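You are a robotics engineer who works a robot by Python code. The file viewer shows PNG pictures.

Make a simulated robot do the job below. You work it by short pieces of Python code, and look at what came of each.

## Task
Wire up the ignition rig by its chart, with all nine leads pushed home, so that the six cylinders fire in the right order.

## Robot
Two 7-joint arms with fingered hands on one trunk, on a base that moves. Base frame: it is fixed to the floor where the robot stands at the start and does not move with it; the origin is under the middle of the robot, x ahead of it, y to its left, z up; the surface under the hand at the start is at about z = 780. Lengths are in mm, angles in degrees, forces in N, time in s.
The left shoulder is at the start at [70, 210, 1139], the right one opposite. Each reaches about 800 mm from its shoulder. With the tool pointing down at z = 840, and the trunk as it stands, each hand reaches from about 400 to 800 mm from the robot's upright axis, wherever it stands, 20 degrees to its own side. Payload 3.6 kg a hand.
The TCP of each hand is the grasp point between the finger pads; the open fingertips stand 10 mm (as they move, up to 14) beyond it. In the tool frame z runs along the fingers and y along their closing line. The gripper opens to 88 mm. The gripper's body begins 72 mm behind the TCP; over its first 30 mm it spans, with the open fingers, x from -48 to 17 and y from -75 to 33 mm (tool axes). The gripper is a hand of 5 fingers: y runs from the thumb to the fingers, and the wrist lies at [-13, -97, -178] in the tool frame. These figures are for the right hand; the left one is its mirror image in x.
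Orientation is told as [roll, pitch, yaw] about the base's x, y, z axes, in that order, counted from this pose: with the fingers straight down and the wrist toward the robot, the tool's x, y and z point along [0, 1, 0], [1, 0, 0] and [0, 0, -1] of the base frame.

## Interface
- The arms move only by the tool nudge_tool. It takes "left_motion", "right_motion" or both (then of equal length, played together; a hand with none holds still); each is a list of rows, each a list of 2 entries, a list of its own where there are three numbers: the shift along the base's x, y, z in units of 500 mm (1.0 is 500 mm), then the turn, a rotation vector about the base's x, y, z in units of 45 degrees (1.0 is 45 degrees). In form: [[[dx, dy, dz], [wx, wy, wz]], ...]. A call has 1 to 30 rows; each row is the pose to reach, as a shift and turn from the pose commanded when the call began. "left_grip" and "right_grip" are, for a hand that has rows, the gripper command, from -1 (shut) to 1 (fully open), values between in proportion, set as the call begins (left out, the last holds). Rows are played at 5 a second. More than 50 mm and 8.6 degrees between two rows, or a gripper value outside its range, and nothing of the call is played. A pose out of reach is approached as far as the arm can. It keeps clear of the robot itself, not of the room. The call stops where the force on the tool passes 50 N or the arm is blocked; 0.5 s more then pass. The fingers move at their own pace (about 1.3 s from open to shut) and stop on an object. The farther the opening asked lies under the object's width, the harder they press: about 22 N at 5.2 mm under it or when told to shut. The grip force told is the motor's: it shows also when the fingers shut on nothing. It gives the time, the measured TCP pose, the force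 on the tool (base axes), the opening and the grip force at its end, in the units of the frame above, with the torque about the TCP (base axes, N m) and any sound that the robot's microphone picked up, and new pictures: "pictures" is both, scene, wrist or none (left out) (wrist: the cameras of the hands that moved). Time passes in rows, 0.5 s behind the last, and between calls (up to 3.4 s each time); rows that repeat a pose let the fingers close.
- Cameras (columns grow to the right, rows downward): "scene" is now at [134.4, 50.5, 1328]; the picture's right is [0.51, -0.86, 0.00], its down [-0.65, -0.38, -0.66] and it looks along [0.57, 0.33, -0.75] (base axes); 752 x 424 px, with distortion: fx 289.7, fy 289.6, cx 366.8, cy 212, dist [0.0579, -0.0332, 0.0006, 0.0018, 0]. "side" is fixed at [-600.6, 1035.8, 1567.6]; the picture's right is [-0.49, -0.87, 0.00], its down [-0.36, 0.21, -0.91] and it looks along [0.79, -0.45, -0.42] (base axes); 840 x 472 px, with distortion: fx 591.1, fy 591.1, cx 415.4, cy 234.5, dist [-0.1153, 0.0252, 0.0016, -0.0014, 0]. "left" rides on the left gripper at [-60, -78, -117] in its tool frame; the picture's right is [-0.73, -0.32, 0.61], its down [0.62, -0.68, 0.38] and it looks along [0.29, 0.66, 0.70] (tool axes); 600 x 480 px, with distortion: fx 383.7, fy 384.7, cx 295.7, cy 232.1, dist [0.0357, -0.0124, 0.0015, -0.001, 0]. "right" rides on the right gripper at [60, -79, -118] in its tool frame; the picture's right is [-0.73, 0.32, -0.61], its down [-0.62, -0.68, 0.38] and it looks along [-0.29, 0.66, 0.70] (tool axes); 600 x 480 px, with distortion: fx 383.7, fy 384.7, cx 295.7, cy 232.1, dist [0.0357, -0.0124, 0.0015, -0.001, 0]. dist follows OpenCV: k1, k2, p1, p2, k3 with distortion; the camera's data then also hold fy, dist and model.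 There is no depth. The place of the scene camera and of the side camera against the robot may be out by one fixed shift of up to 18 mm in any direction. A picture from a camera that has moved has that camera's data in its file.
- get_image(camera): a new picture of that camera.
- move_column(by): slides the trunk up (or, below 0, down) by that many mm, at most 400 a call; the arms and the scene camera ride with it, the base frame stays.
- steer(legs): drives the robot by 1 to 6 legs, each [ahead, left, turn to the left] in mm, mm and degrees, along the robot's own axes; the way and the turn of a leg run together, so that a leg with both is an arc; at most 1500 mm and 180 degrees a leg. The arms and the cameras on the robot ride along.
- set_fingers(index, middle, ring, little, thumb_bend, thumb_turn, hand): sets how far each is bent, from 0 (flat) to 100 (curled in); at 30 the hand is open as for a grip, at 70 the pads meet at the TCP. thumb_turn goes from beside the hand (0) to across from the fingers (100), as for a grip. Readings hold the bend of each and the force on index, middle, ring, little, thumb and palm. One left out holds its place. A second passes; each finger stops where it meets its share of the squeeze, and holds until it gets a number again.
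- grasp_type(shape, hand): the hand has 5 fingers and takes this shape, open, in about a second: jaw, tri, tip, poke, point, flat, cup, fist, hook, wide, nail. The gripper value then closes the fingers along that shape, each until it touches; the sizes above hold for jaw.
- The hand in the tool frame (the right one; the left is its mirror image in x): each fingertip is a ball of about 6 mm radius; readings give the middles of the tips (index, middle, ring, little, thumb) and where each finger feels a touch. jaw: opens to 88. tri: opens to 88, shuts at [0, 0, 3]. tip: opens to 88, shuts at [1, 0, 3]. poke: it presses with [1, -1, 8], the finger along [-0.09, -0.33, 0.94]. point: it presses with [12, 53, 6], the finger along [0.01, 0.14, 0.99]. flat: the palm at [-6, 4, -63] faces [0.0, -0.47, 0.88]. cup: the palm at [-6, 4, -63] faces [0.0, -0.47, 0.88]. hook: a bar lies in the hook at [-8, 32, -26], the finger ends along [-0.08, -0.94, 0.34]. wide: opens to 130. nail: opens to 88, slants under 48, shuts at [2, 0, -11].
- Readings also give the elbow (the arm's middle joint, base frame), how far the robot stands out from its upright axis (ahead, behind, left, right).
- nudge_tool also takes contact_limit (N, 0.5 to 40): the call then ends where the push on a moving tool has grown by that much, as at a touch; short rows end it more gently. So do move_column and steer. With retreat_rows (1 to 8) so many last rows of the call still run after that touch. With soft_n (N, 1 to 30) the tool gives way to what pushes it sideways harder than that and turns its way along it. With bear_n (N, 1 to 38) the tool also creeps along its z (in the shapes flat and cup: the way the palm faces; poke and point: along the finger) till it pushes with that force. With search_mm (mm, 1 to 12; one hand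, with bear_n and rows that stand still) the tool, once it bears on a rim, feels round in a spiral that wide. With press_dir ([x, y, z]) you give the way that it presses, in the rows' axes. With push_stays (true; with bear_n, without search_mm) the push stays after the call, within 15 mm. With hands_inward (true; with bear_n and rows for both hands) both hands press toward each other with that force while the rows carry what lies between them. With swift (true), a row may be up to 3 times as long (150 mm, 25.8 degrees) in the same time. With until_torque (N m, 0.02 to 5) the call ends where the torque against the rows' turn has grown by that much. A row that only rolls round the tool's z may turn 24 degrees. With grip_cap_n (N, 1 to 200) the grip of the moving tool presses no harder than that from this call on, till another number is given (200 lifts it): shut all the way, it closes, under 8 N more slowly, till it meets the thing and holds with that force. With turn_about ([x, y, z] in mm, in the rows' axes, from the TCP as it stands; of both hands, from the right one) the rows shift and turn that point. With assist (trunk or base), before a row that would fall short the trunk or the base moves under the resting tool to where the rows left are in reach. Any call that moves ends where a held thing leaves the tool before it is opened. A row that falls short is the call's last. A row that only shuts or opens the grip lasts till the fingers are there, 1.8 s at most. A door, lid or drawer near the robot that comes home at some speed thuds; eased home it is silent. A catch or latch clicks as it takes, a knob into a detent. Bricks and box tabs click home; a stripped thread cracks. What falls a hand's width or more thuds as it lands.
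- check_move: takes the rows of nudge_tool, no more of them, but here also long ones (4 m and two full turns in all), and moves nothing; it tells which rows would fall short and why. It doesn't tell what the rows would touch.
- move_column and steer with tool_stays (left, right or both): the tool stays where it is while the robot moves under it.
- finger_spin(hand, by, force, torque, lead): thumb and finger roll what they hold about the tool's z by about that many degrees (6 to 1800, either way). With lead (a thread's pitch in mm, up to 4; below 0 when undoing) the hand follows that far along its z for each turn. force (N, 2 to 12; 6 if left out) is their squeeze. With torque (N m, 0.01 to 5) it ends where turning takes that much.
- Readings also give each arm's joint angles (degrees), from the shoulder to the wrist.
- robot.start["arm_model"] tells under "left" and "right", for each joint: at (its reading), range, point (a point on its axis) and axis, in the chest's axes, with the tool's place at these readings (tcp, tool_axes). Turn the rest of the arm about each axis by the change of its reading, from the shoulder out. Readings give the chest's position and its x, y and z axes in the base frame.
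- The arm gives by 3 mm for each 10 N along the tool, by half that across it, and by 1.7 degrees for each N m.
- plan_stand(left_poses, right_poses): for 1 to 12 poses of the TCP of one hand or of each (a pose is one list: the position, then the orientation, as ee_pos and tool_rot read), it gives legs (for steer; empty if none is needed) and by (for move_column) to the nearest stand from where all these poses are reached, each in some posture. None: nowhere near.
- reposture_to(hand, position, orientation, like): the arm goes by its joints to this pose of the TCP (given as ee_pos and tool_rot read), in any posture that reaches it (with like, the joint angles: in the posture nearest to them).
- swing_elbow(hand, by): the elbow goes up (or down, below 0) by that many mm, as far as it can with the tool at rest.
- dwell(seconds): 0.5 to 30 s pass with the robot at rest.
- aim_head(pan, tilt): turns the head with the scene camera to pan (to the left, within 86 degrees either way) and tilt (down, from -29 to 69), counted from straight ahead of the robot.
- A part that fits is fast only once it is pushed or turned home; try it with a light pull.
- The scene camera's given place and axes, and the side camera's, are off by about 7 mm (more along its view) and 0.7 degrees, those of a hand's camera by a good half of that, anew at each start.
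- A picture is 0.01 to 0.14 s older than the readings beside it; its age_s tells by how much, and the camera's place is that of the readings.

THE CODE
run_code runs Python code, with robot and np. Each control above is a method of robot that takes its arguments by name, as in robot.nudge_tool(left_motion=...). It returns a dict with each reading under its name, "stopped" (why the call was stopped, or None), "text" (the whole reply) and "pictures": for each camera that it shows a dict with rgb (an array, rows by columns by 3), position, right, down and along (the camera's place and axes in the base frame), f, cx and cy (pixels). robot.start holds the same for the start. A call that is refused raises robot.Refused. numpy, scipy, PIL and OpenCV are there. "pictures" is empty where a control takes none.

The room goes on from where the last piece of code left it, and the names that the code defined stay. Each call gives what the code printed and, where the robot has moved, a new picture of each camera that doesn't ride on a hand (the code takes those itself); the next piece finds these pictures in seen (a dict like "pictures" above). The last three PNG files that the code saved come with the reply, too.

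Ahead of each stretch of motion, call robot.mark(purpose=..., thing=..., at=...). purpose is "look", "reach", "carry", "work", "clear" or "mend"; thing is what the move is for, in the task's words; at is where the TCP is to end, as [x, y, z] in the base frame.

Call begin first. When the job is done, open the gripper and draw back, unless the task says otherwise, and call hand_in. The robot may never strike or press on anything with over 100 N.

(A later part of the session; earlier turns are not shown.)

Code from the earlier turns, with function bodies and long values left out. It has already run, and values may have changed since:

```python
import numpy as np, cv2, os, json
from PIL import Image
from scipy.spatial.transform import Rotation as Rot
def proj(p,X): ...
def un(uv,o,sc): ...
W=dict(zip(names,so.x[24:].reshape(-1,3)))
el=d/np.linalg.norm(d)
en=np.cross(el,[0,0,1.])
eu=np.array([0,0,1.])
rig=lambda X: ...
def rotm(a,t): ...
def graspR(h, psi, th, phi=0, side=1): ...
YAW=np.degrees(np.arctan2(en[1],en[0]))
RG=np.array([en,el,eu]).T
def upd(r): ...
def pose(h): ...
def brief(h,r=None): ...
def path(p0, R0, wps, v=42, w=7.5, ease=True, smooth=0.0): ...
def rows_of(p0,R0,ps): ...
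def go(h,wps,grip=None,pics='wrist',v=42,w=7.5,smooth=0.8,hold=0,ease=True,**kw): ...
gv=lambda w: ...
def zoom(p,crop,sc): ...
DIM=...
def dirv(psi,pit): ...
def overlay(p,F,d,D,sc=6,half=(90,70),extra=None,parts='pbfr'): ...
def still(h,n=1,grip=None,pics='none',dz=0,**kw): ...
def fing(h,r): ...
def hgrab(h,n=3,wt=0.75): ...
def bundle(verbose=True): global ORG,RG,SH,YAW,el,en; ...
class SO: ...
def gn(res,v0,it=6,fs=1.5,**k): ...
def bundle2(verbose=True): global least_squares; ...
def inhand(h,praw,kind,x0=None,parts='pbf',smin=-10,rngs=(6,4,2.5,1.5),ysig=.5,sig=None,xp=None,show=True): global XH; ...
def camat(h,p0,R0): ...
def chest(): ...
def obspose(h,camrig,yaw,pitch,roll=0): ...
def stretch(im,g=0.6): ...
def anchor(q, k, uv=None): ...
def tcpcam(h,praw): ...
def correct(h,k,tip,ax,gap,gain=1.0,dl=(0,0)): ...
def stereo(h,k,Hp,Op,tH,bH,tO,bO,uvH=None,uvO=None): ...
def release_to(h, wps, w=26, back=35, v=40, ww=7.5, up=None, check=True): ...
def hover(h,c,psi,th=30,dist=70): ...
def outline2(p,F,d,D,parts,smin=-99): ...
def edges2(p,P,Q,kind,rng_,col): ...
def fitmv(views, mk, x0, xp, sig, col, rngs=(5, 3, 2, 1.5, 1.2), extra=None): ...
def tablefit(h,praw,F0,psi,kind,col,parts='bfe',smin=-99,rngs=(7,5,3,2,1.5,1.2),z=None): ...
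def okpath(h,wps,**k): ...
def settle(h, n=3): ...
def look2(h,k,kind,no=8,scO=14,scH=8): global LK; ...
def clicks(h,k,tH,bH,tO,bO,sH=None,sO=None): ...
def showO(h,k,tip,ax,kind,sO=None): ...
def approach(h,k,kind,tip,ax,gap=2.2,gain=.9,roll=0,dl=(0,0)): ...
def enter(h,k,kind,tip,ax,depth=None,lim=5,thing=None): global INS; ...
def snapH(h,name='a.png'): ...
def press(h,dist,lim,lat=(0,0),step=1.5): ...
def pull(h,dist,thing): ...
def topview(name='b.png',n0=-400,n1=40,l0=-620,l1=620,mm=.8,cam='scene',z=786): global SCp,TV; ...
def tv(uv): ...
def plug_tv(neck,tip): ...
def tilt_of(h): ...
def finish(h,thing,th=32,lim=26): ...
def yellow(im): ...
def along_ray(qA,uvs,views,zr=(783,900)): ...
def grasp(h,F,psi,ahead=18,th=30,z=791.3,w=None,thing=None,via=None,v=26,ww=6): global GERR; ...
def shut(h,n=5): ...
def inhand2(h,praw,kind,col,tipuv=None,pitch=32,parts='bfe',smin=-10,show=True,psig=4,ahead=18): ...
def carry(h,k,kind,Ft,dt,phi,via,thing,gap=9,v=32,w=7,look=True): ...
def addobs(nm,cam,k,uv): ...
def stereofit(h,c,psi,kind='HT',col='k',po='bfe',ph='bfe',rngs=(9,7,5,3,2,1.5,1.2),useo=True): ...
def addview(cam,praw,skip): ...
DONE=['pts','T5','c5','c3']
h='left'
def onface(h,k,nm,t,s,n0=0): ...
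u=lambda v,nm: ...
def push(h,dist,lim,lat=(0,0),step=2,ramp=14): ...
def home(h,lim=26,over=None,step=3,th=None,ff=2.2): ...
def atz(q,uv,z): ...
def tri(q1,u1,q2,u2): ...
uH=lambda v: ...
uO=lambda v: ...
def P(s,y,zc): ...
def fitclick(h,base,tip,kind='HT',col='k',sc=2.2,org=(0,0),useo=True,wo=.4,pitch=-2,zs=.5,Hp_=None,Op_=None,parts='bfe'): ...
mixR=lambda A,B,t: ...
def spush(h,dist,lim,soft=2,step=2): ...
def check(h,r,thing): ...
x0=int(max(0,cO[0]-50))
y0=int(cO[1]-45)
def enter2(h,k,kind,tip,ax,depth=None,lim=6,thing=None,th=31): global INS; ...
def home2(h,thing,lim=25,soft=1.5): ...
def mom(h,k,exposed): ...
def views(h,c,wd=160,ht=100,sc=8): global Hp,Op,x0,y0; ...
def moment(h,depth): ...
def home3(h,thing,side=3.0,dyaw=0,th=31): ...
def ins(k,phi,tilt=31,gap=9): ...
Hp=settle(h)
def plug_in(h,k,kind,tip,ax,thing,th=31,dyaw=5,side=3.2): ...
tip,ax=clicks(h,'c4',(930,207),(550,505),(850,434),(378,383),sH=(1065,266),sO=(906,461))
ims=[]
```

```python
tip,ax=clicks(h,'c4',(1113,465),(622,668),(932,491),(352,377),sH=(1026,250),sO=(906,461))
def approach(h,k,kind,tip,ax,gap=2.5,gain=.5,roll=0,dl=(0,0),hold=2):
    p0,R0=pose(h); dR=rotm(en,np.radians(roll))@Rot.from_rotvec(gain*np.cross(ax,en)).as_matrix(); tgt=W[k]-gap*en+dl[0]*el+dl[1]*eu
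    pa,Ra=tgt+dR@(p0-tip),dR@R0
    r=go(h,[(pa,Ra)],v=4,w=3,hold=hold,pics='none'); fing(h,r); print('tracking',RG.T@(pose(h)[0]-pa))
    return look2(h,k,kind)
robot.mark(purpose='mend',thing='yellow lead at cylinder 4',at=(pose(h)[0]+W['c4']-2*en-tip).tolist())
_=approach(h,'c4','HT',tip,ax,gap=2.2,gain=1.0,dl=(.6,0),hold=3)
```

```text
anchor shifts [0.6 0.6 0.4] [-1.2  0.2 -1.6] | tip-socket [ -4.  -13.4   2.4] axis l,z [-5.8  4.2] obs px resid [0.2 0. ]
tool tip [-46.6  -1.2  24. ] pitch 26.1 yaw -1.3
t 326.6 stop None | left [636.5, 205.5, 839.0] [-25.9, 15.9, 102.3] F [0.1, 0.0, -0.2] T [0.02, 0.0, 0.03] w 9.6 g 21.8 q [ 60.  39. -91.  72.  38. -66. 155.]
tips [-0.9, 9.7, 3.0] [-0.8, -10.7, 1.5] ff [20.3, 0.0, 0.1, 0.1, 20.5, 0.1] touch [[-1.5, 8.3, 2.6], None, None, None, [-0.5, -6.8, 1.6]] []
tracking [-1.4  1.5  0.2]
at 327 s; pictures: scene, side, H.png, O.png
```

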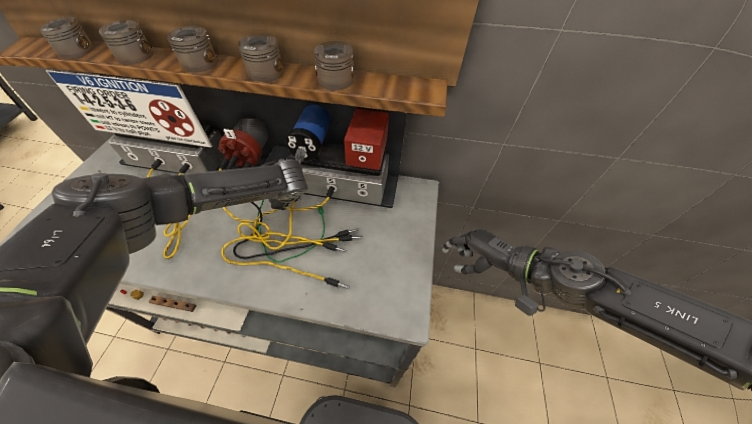

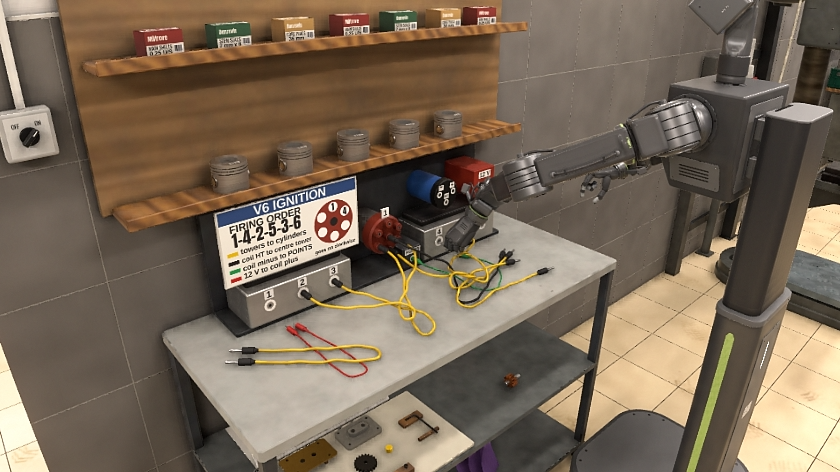

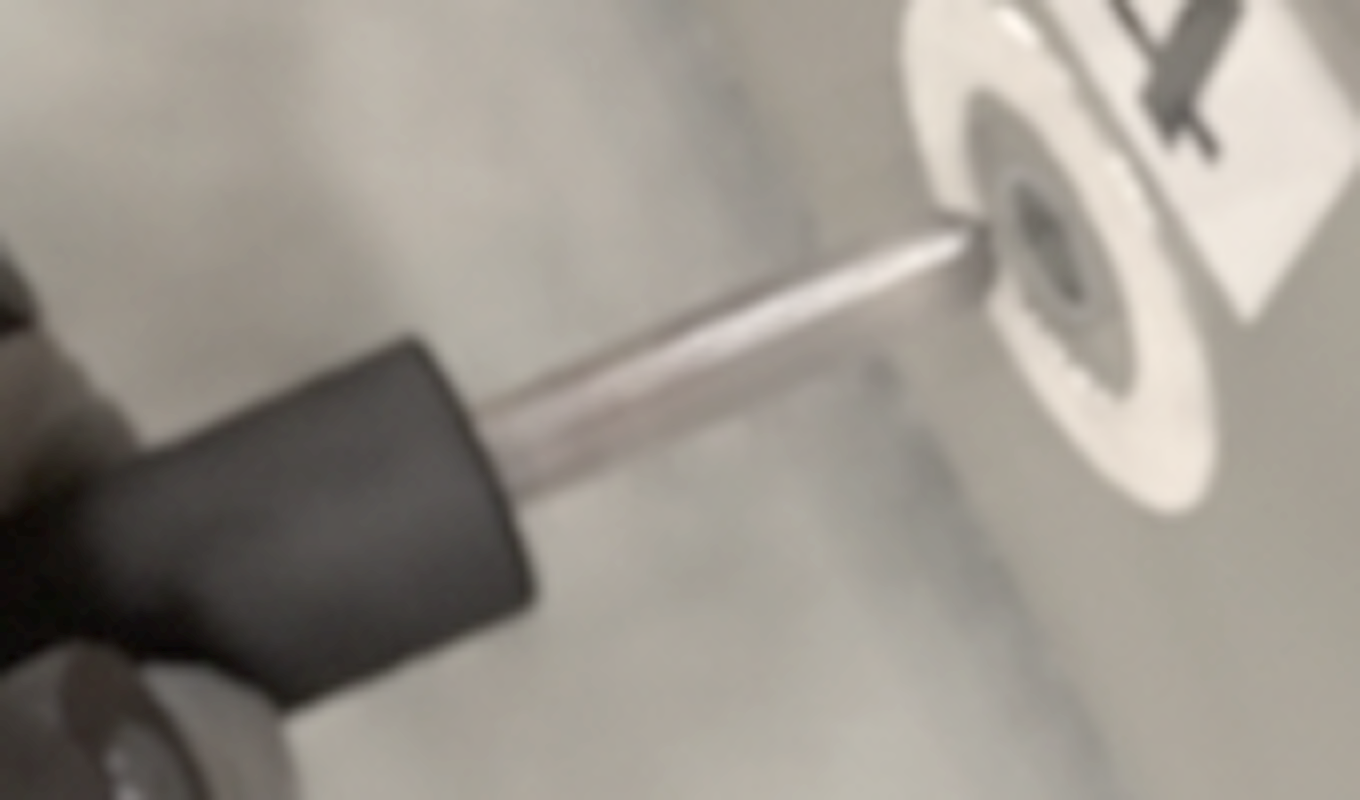

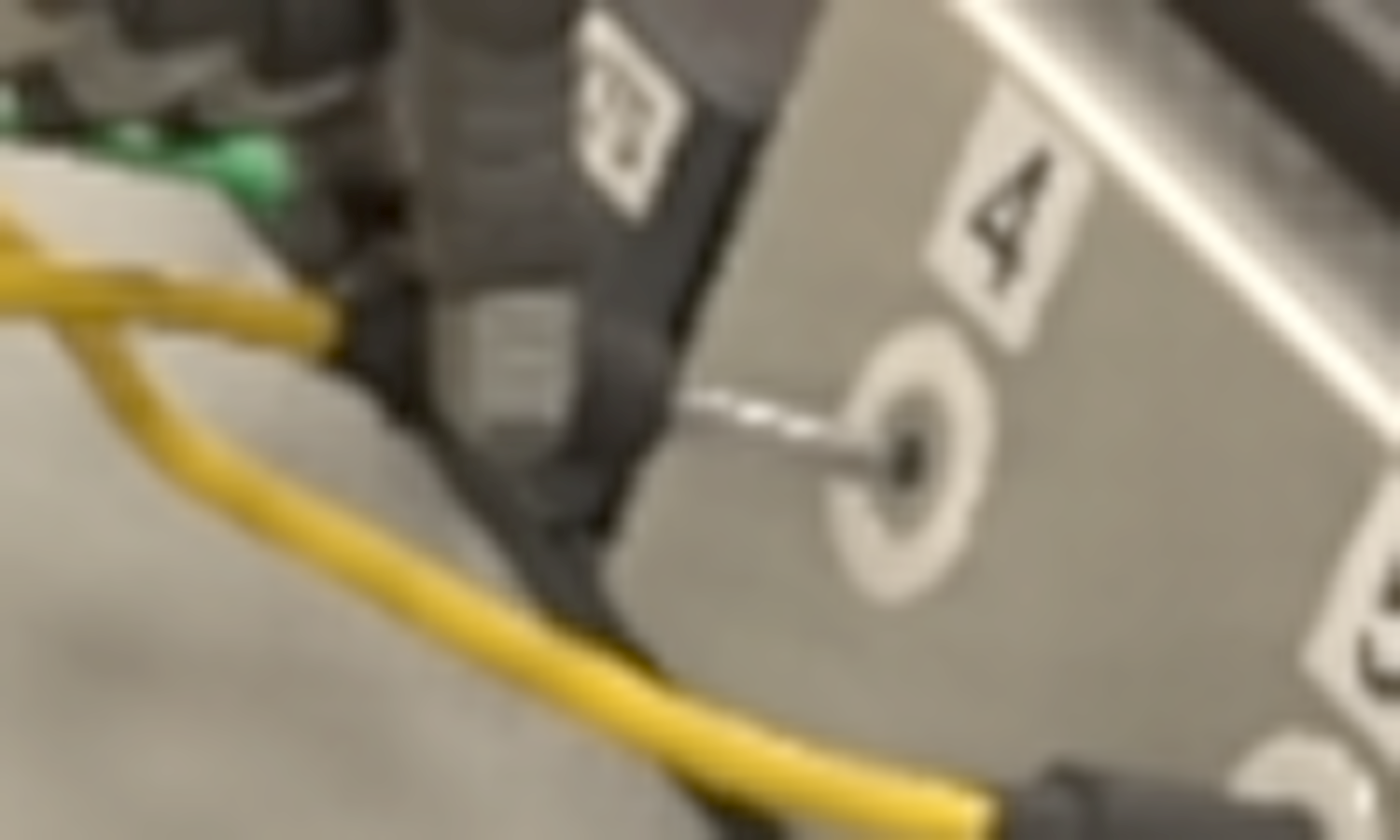

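```python
tip,ax=clicks(h,'c4',(992,245),(505,455),(880,457),(340,325),sH=(1050,245),sO=(906,461))
```

```text
anchor shifts [ 1.1 -0.4  0.2] [-1.2  0.2 -1.6] | tip-socket [-2.4  1.4 -0.8] axis l,z [ 0.6 -0.6] obs px resid [-0.1 -0. ]
tool tip [-46.8  -0.1  24.9] pitch 26.5 yaw -0.0
at 327 s; pictures: none, as the robot has not moved
```

```python
r=plug_in(h,'c4','HT',tip-.6*el,ax,'yellow lead into cylinder 4',th=30,dyaw=5)
```

```text
t 329.1 stop None | left [653.1, 206.9, 839.5] [-29.6, 16.2, 102.4] F [-4.0, -1.4, 0.3] T [-0.03, 0.02, 0.03] w 9.6 g 22.4 q [ 60.  37. -91.  69.  36. -64. 158.]
tips [-0.9, 9.7, 3.0] [-0.5, -10.5, 1.9] ff [20.4, 0.0, 0.0, 0.0, 20.7, 0.0] touch [[-1.1, 8.2, 2.9], None, None, None, [0.0, -6.7, 1.3]] []
depth 14.1 to home [15.9  1.7 -0.3] F rig [-4.2 -0.6  0.3] tilt 30
  F rig [-4.2 -0.6  0.3] M [-0.024, 0.023, 0.051] lever 42 dF [ 0.   1.2 -0.5]
t 331.0 stop None | left [661.9, 208.4, 841.8] [-28.2, 16.2, 107.9] F [-12.6, -1.4, -0.7] T [-0.02, 0.02, 0.06] w 9.5 g 21.7 q [ 62.  33. -91.  63.  40. -66. 159.]
tips [-0.4, 11.2, 3.5] [2.7, -10.5, 1.8] ff [21.5, 0.0, 0.1, 0.1, 20.4, 0.0] touch [[-0.9, 8.8, 3.1], None, None, None, [0.5, -7.5, 1.9]] []
to home 7.0
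  F rig [-12.6   1.2  -0.7] M [-0.022, -0.077, 0.002] lever 37 dF [0.  0.1 2.1]
t 333.0 stop None | left [674.7, 211.2, 840.2] [-28.3, 16.2, 108.2] F [-17.1, -2.5, 1.2] T [-0.05, 0.05, 0.11] w 9.8 g 22.4 q [ 62.  30. -91.  58.  41. -65. 156.]
tips [-0.4, 11.2, 3.5] [3.2, -8.0, 1.0] ff [21.7, 0.1, 0.0, 0.0, 21.6, 0.0] touch [[0.2, 8.1, 2.8], None, None, None, [3.1, -6.3, 0.8]] [('heard', 'snap')]
to home [-6.1  1.8 -1. ] F rig [-17.3   1.    1.2] HEARD snap
  F rig [-17.3   1.    1.2] M [-0.044, 0.018, 0.065] lever 28 dF [ 0.   2.3 -0.6]
t 334.4 stop None | left [670.7, 208.8, 840.0] [-28.7, 16.2, 107.9] F [3.5, 3.2, 0.0] T [0.0, -0.02, 0.02] w 9.9 g 21.7 q [ 62.  32. -91.  62.  39. -66. 158.]
tips [-0.9, 10.5, 4.0] [0.7, -9.7, 1.2] ff [22.2, 0.0, 0.0, 0.1, 19.8, 0.0] touch [[-1.0, 7.4, 2.7], None, None, None, [-0.1, -5.9, 1.4]] []
moved [-4.4 -1.6 -0.2] F rig [4.1 2.4 0. ]
at 334 s; pictures: scene, side, a.png
```

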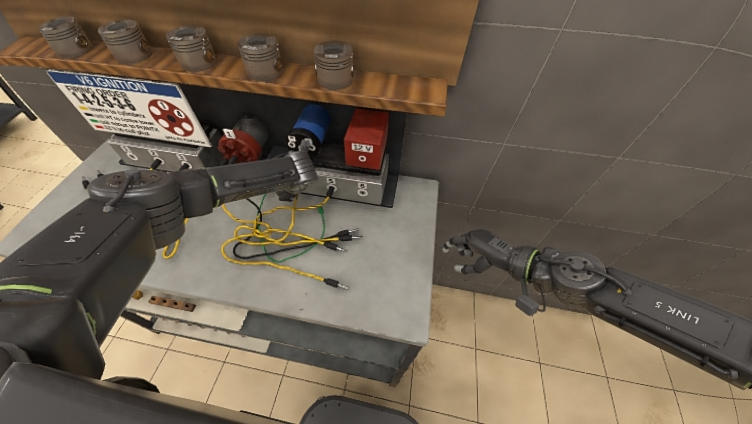

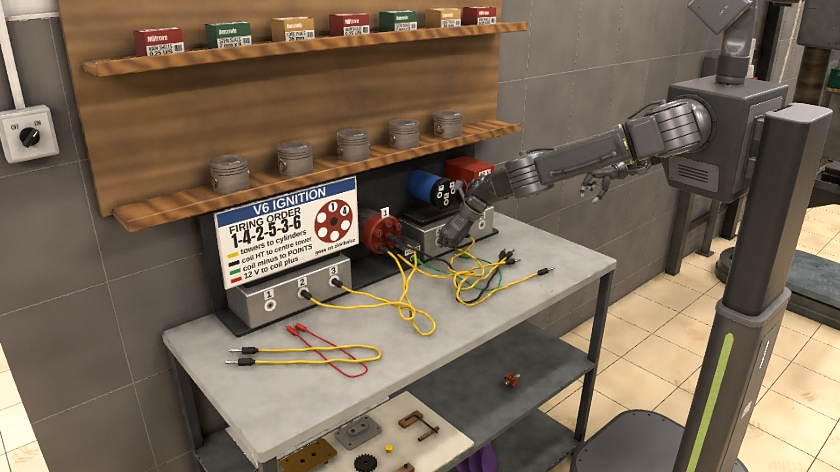

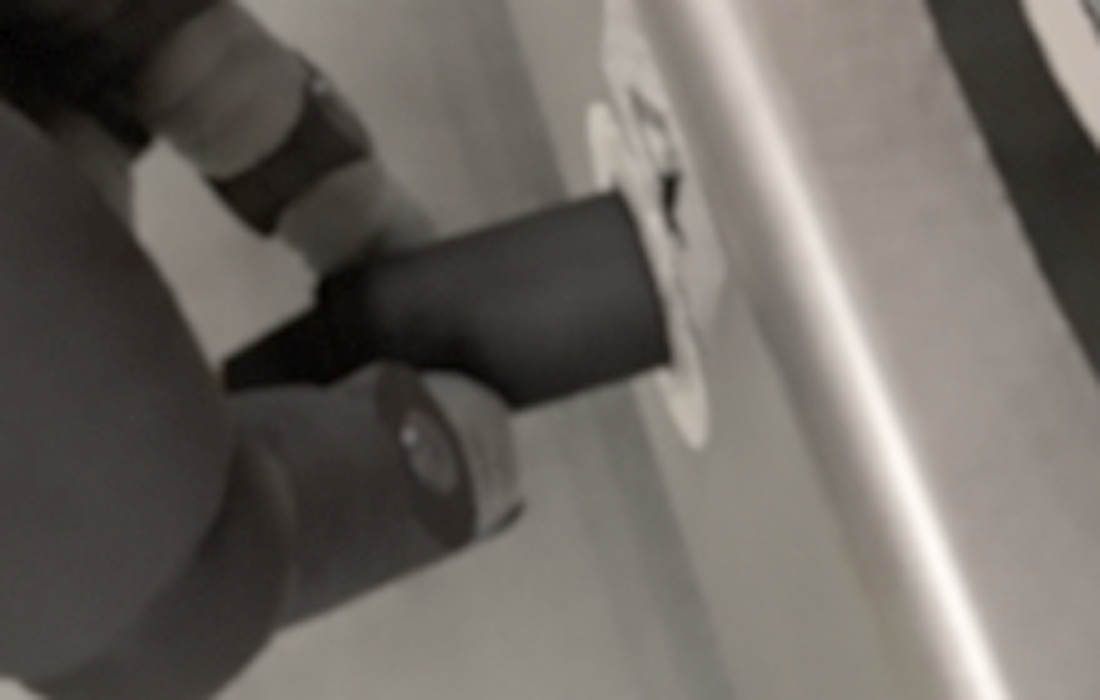

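```python
DONE.append('c4')
topview('b.png',-360,40,-470,50,.4)
Op=hgrab('right',8); Image.fromarray(stretch(zoom(Op,(0,90,270,370),4.5),.8)).save('c.png')
```

```text
at 334 s; pictures: b.png, c.png
```

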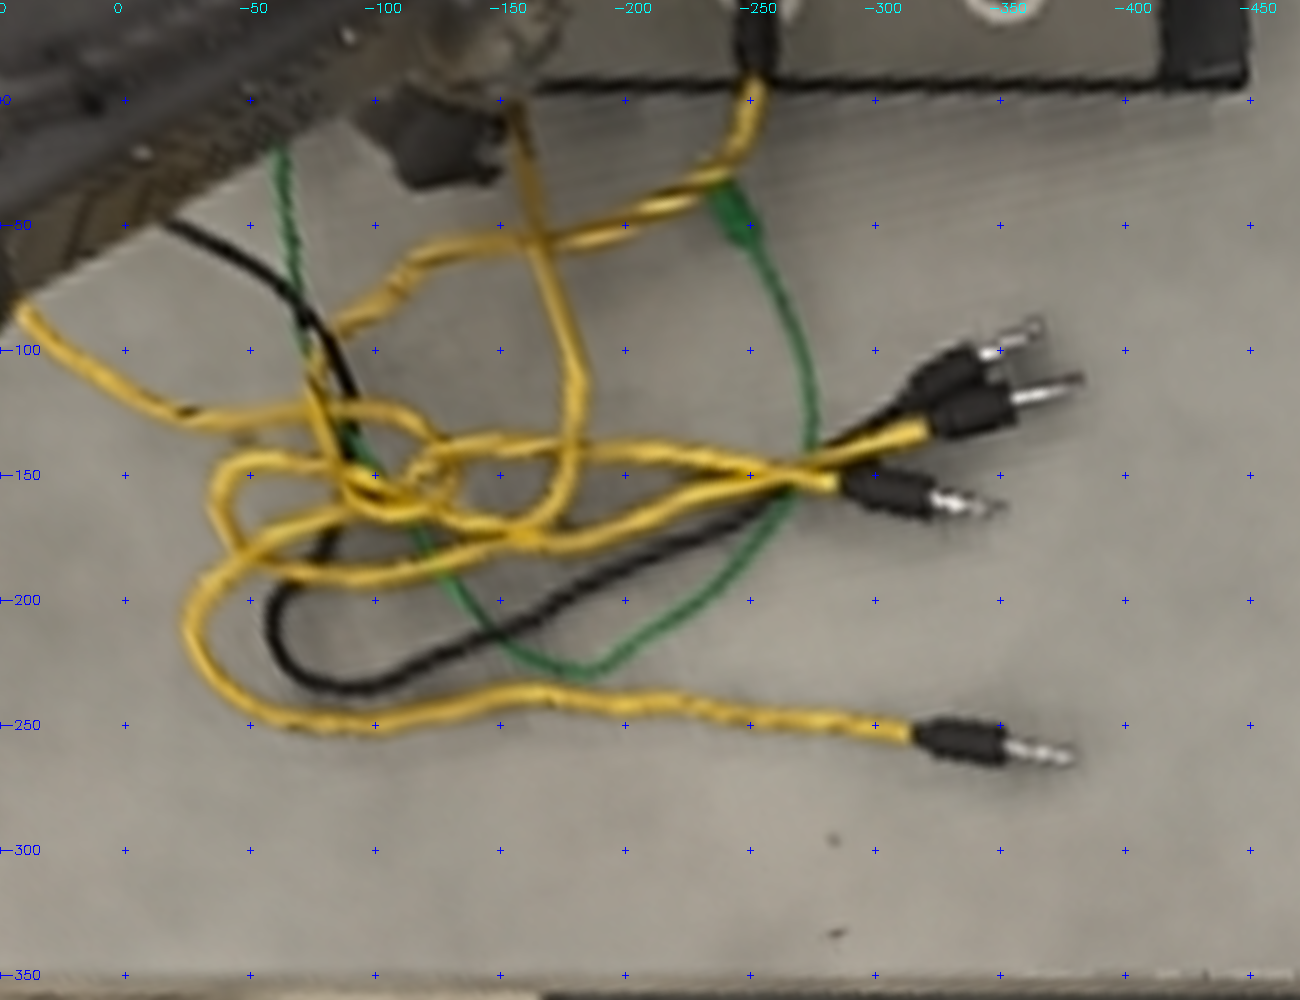

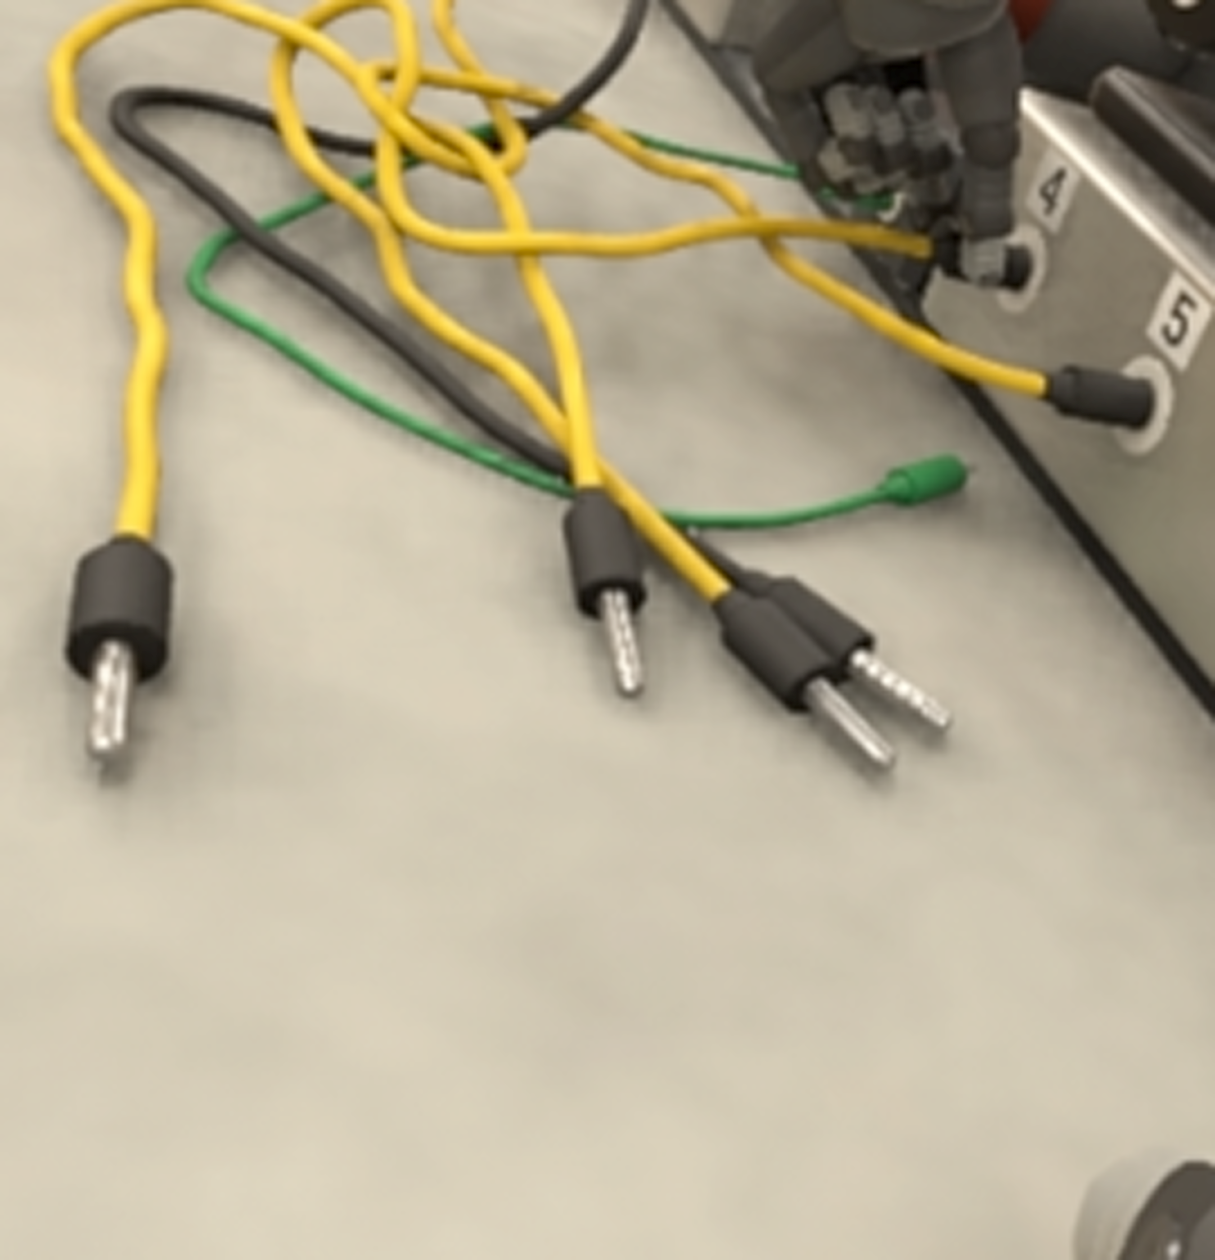

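```python
c,psi=plug_tv((840,483),(1003,508))
ph,Rh=hover(h,c+14*dirv(psi,0),psi,th=28,dist=70); ph=ph+6*Rh[:,1]
p0,R0=pose(h); print(rig(p0),rig(ph))
wps=[(p0-R0[:,2]*35-45*en-35*el+12*eu,mixR(R0,Rh,.3)),(ph+[0,0,25]+10*el+8*en,mixR(R0,Rh,.9)),(ph,Rh)]
robot.mark(purpose='reach',thing='plug of the yellow lead for cylinder 6',at=ph.tolist())
r=release_to(h,wps,w=23)
if r: views(h,c,200,150,5.5)
```

```text
plug rig [-156.5 -307.7  788. ] psi rig -99 len 66
[ -22.4 -181.7  840. ] [-147.7 -290.   849.8]
t 340.6 stop None | left [567.6, 77.7, 847.8] [-27.7, 0.0, 2.8] F [0.3, -0.4, -0.1] T [0.02, 0.02, -0.01] w 20.9 g 0.1 q [  73.   52. -119.   92.   18.   -7.  103.]
at 341 s; pictures: scene, side, a.png, b.png
```

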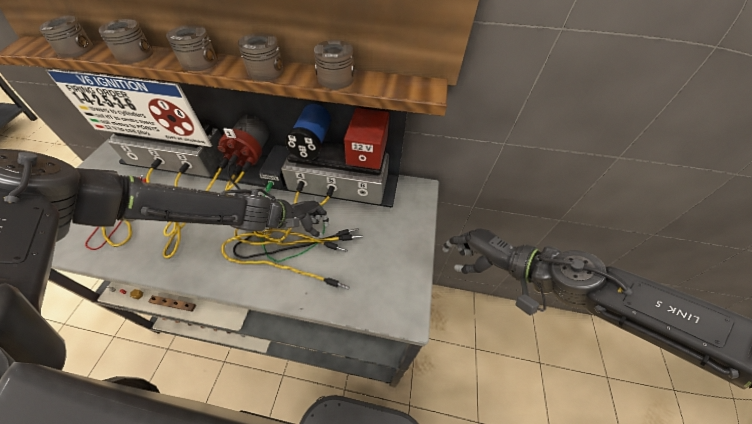

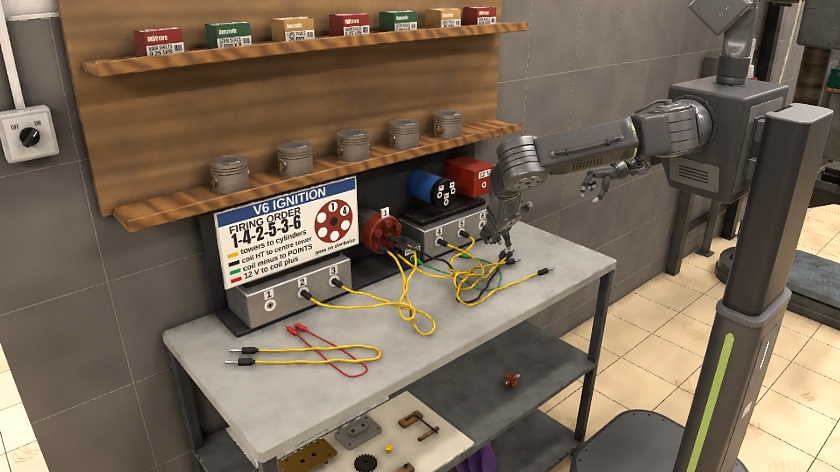

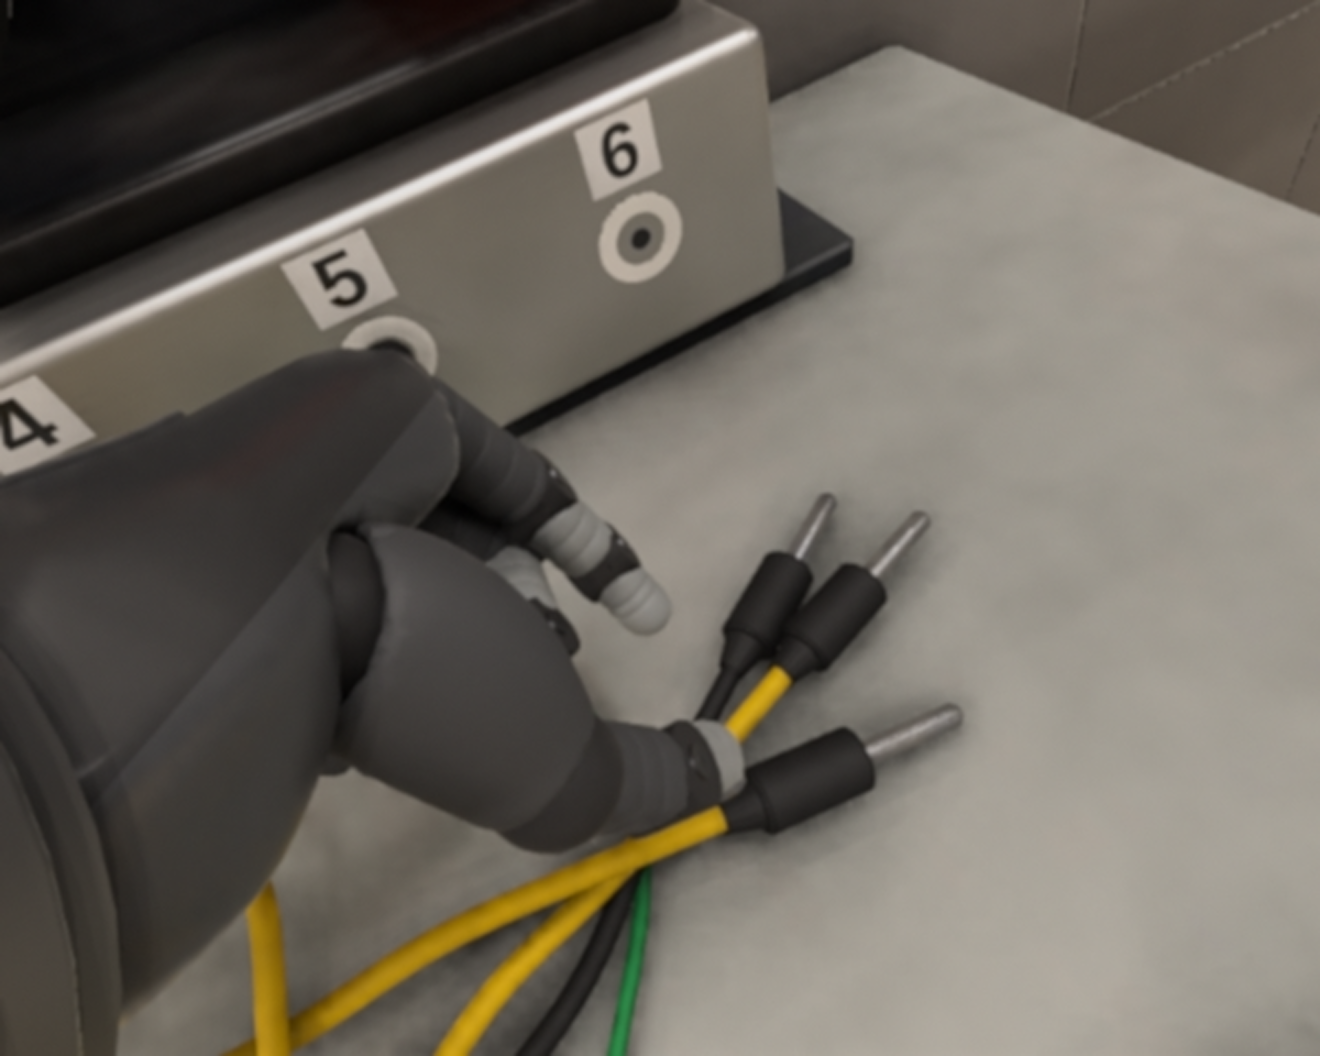

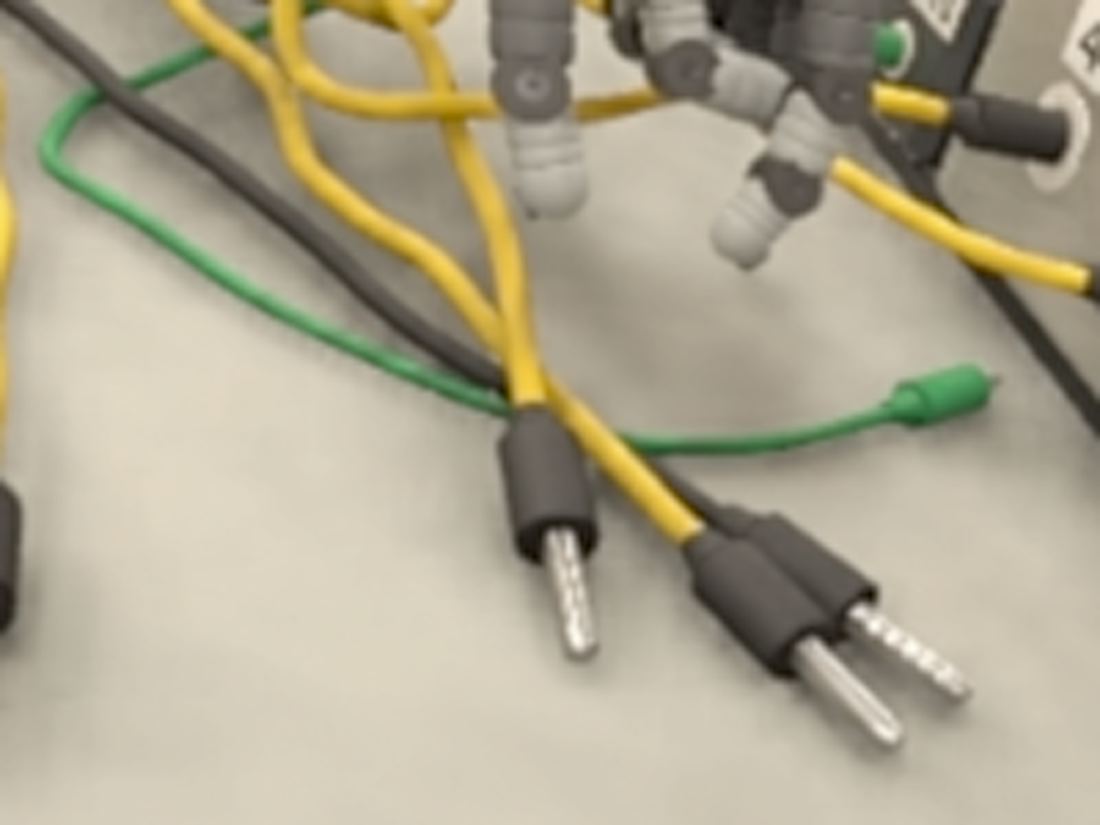

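```python
xd=fitclick(h,(876,572),(926,513),pitch=-3,wo=.6,zs=.3)
xb=fitclick(h,(866,752),(962,711),pitch=-7,wo=.6,zs=.4)
F,psi=xb[:3],xb[3]; d=dirv(psi,0); yv=np.cross([0,0,1.],d)
print([np.round([(xd[:3]+s*dirv(xd[3],xd[4])-F)@d,(xd[:3]+s*dirv(xd[3],xd[4])-F)@yv],1).tolist() for s in (0,-27.5,-40,-60,-80)])
```

```text
plug front [-122.2 -356.4  787.7] psi rig -70.3 pitch -8.0 rms 0.31
plug front [-161.6 -324.7  787.3] psi rig -98.3 pitch 0.2 rms 0.28
[[25.6, 43.5], [1.6, 30.7], [-9.3, 24.9], [-26.8, 15.6], [-44.3, 6.3]]
at 341 s; pictures: a.png
```

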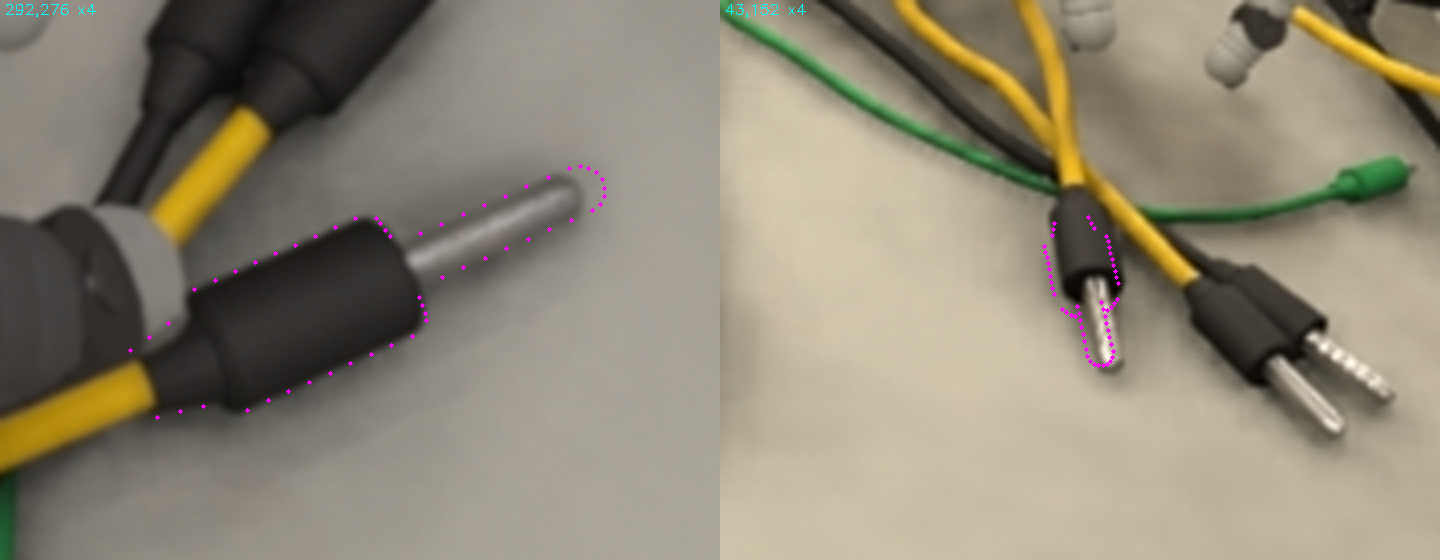

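```python
qH=tcpcam(h,Hp); qO=tcpcam('right',Op); uO=lambda v:un(v,(x0,y0),5.5)
for nm,a,b in (('base',(863,753),(562,531)),('tip',(960,712),(584,650)),('neck',(724,818),(528,405)),('d neck',(783,675),(693,535)),('d tip',(925,514),(895,740))):
    Pq,e=tri(qH,uH(a),qO,uO(b)); print(nm,rig(Pq),'%.1f'%e)
print('c6',proj(qH,W['c6'])[0]*2.2)
D=DIM['HT']; mk=lambda x,i:(x[:3],dirv(x[3],x[4]),D)
F0=atz(qH,uH((865,753)),790); xp=np.r_[F0,psi,-13]
ex=lambda x:np.r_[(x[2]+27*np.sin(np.radians(x[4]))-782.8)/.4,(proj(qH,x[:3]+30*dirv(x[3],x[4]))[0]-uH((961,711)))/.6]
xb,rms,sd=fitmv([(qH,'bfe',-99,1)],mk,xp,xp,[4,4,3,6,6],'k',(2.5,2,1.5,1.2),ex); print(rig(xb[:3]),xb[3]-YAW,xb[4],rms)
Image.fromarray(np.hstack([overlay(qH,*mk(xb,0),sc=4),overlay(qO,*mk(xb,0),sc=4)])).save('a.png')
```

```text
base [-163.  -324.6  791.6] 2.6
tip [-164.4 -352.3  784. ] 2.6
neck [-160.7 -288.5  797.6] 1.9
d neck [-134.9 -320.8  790.2] 2.2
d tip [-113.7 -383.3  788. ] 1.8
c6 [638.5 233.6]
[-160.8 -324.7  785.3] -95.88836915145475 -6.084155110350125 0.3619276016054026
at 341 s; pictures: a.png
```

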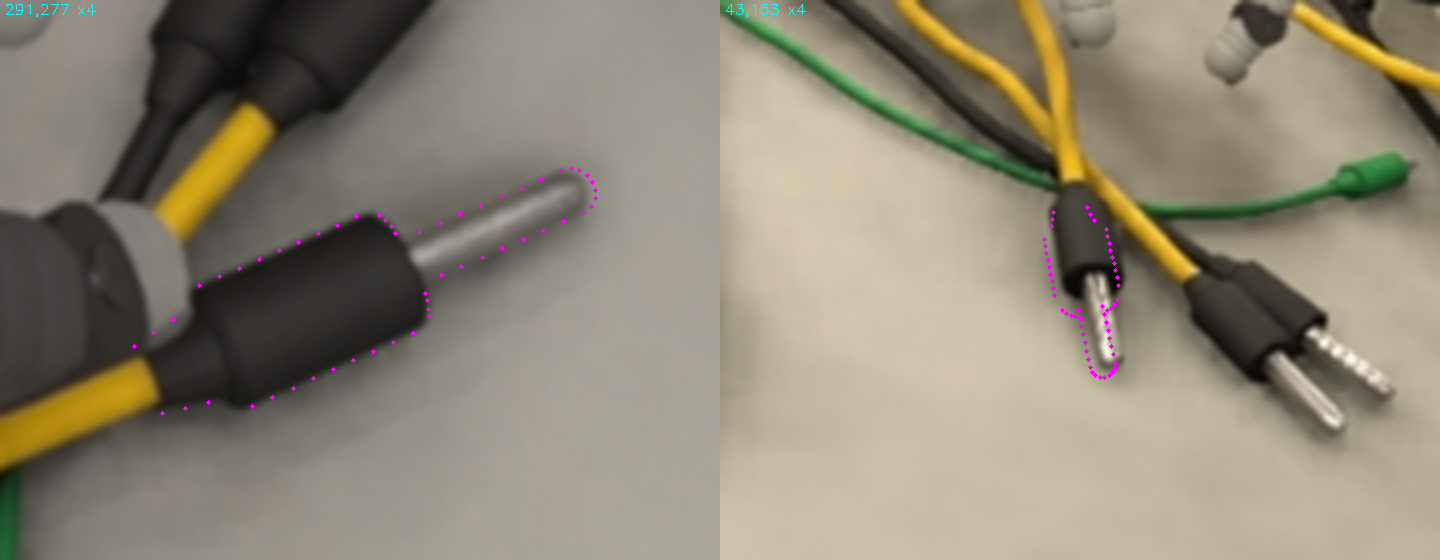

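```python
F=atz(qH,uH((865,753)),790); psi=YAW-93.8; d=dirv(psi,0); R=graspR(h,psi,21); yv=R[:,1]; p0,R0=pose(h); print(rig(F))
ps=path(p0,R0,[(P(-1,-.8,818),R),(P(-1,-.8,803),R)],v=16,w=5,smooth=.5)+[(P(*a),R) for a in [(-1,-.8,796),(-3,-.8,792.3),(-8,-.6,792),(-14,-.3,792.6),(-19,0,793.2),(-19,0,793.2)]]
a={h+'_motion':rows_of(p0,R0,ps)}; print(len(ps),robot.check_move(**a)['text'][:22])
tg=P(-19,0,793.2)
robot.mark(purpose='reach',thing='plug of the yellow lead for cylinder 6',at=tg.tolist())
r=upd(robot.nudge_tool(**a,left_grip=gv(24))); brief(h); fing(h,r); print(tg-pose(h)[0])
views(h,c,140,100,8)
```

```text
[-162.6 -325.4  790. ]
12 every row is in reach

t 343.5 stop None | left [557.5, 58.6, 797.5] [-21.2, 0.2, 7.5] F [-0.8, -0.6, 0.0] T [0.0, 0.01, -0.01] w 22.3 g 0.0 q [  61.   48. -110.   91.    8.  -21.  107.]
tips [-0.2, 17.1, 3.8] [-0.6, -19.6, 3.6] ff [0.0, 0.0, 0.0, 0.0, 0.1, 0.0] touch None []
[ 1.8  1.6 -1.7]
at 344 s; pictures: scene, side, a.png, b.png
```

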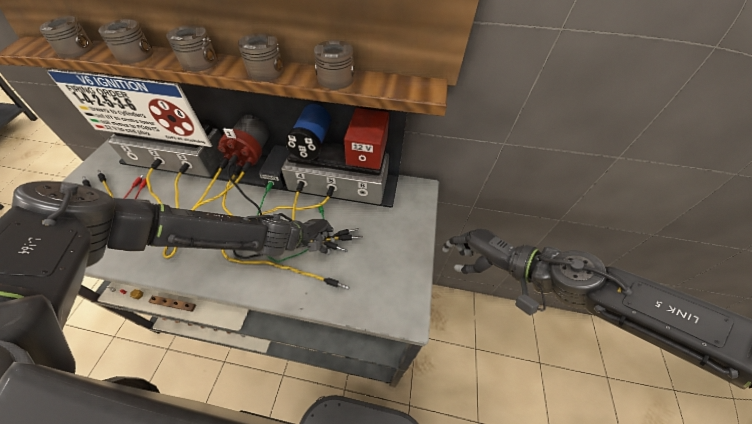

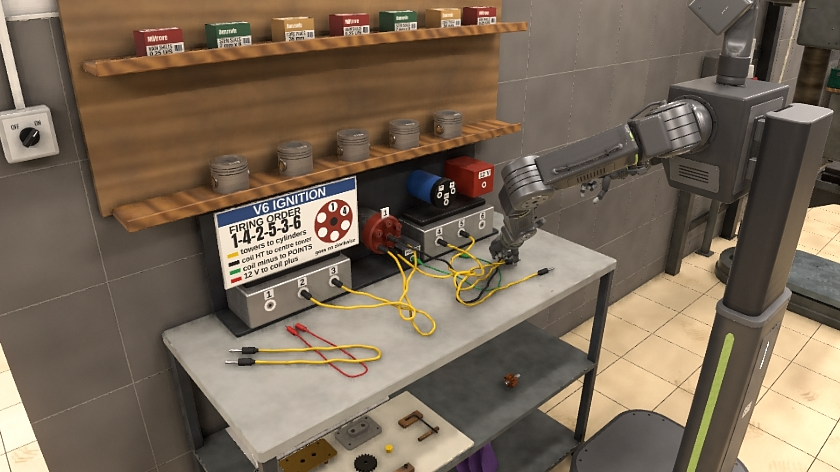

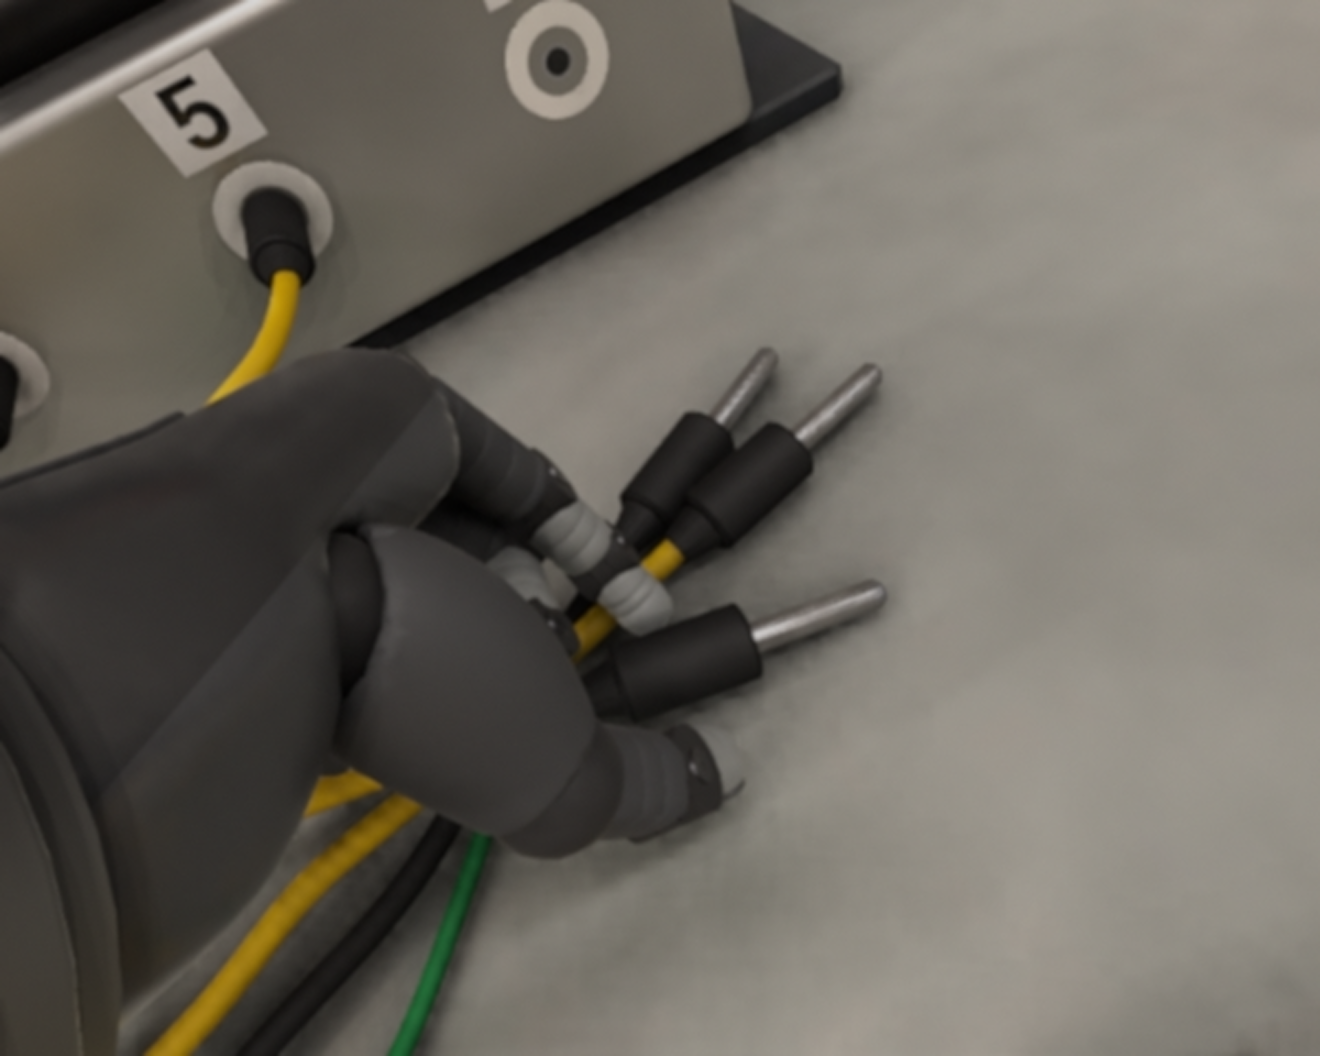

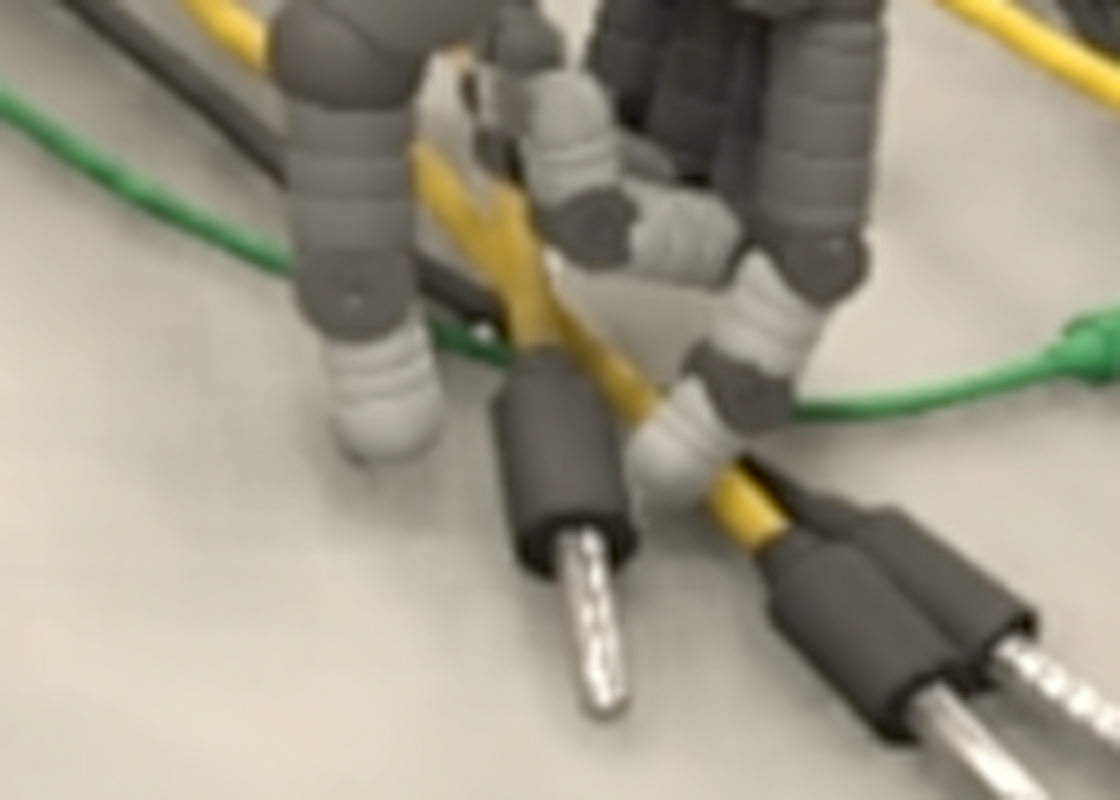

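```python
p0,R0=pose(h); o=-3.2*d+1.2*yv-1.0*eu
r=upd(robot.nudge_tool(left_motion=rows_of(p0,R0,[(p0+o,R0)]))); 
r=still(h,4,grip=-1); fing(h,r)
Hp=settle(h); Ft,dt,im=inhand2(h,Hp,'HT','k',psig=3,ahead=19,pitch=32); Image.fromarray(im).save('c.png')
```

```text
t 345.9 stop None | left [558.4, 62.7, 797.4] [-21.2, 0.2, 7.5] F [0.1, -0.4, -0.3] T [0.0, 0.01, -0.03] w 6.6 g 22.1 q [  61.   48. -110.   90.    8.  -21.  107.]
tips [-0.5, 9.9, 2.8] [-0.7, -11.0, 2.0] ff [22.1, 0.0, 0.0, 0.1, 22.2, 0.0] touch [[-0.5, 6.9, 2.8], None, None, None, [0.0, -7.7, 1.8]] []
in hand: ahead,y,up,pitch,yaw [20.1 -0.1 -3.7 34.4 -2.3] score 22.5 rms 0.20 sd [0.3 0.5 0.8 2.  1.4] tip [-39.7  -2.1  34. ]
at 346 s; pictures: scene, side, c.png
```

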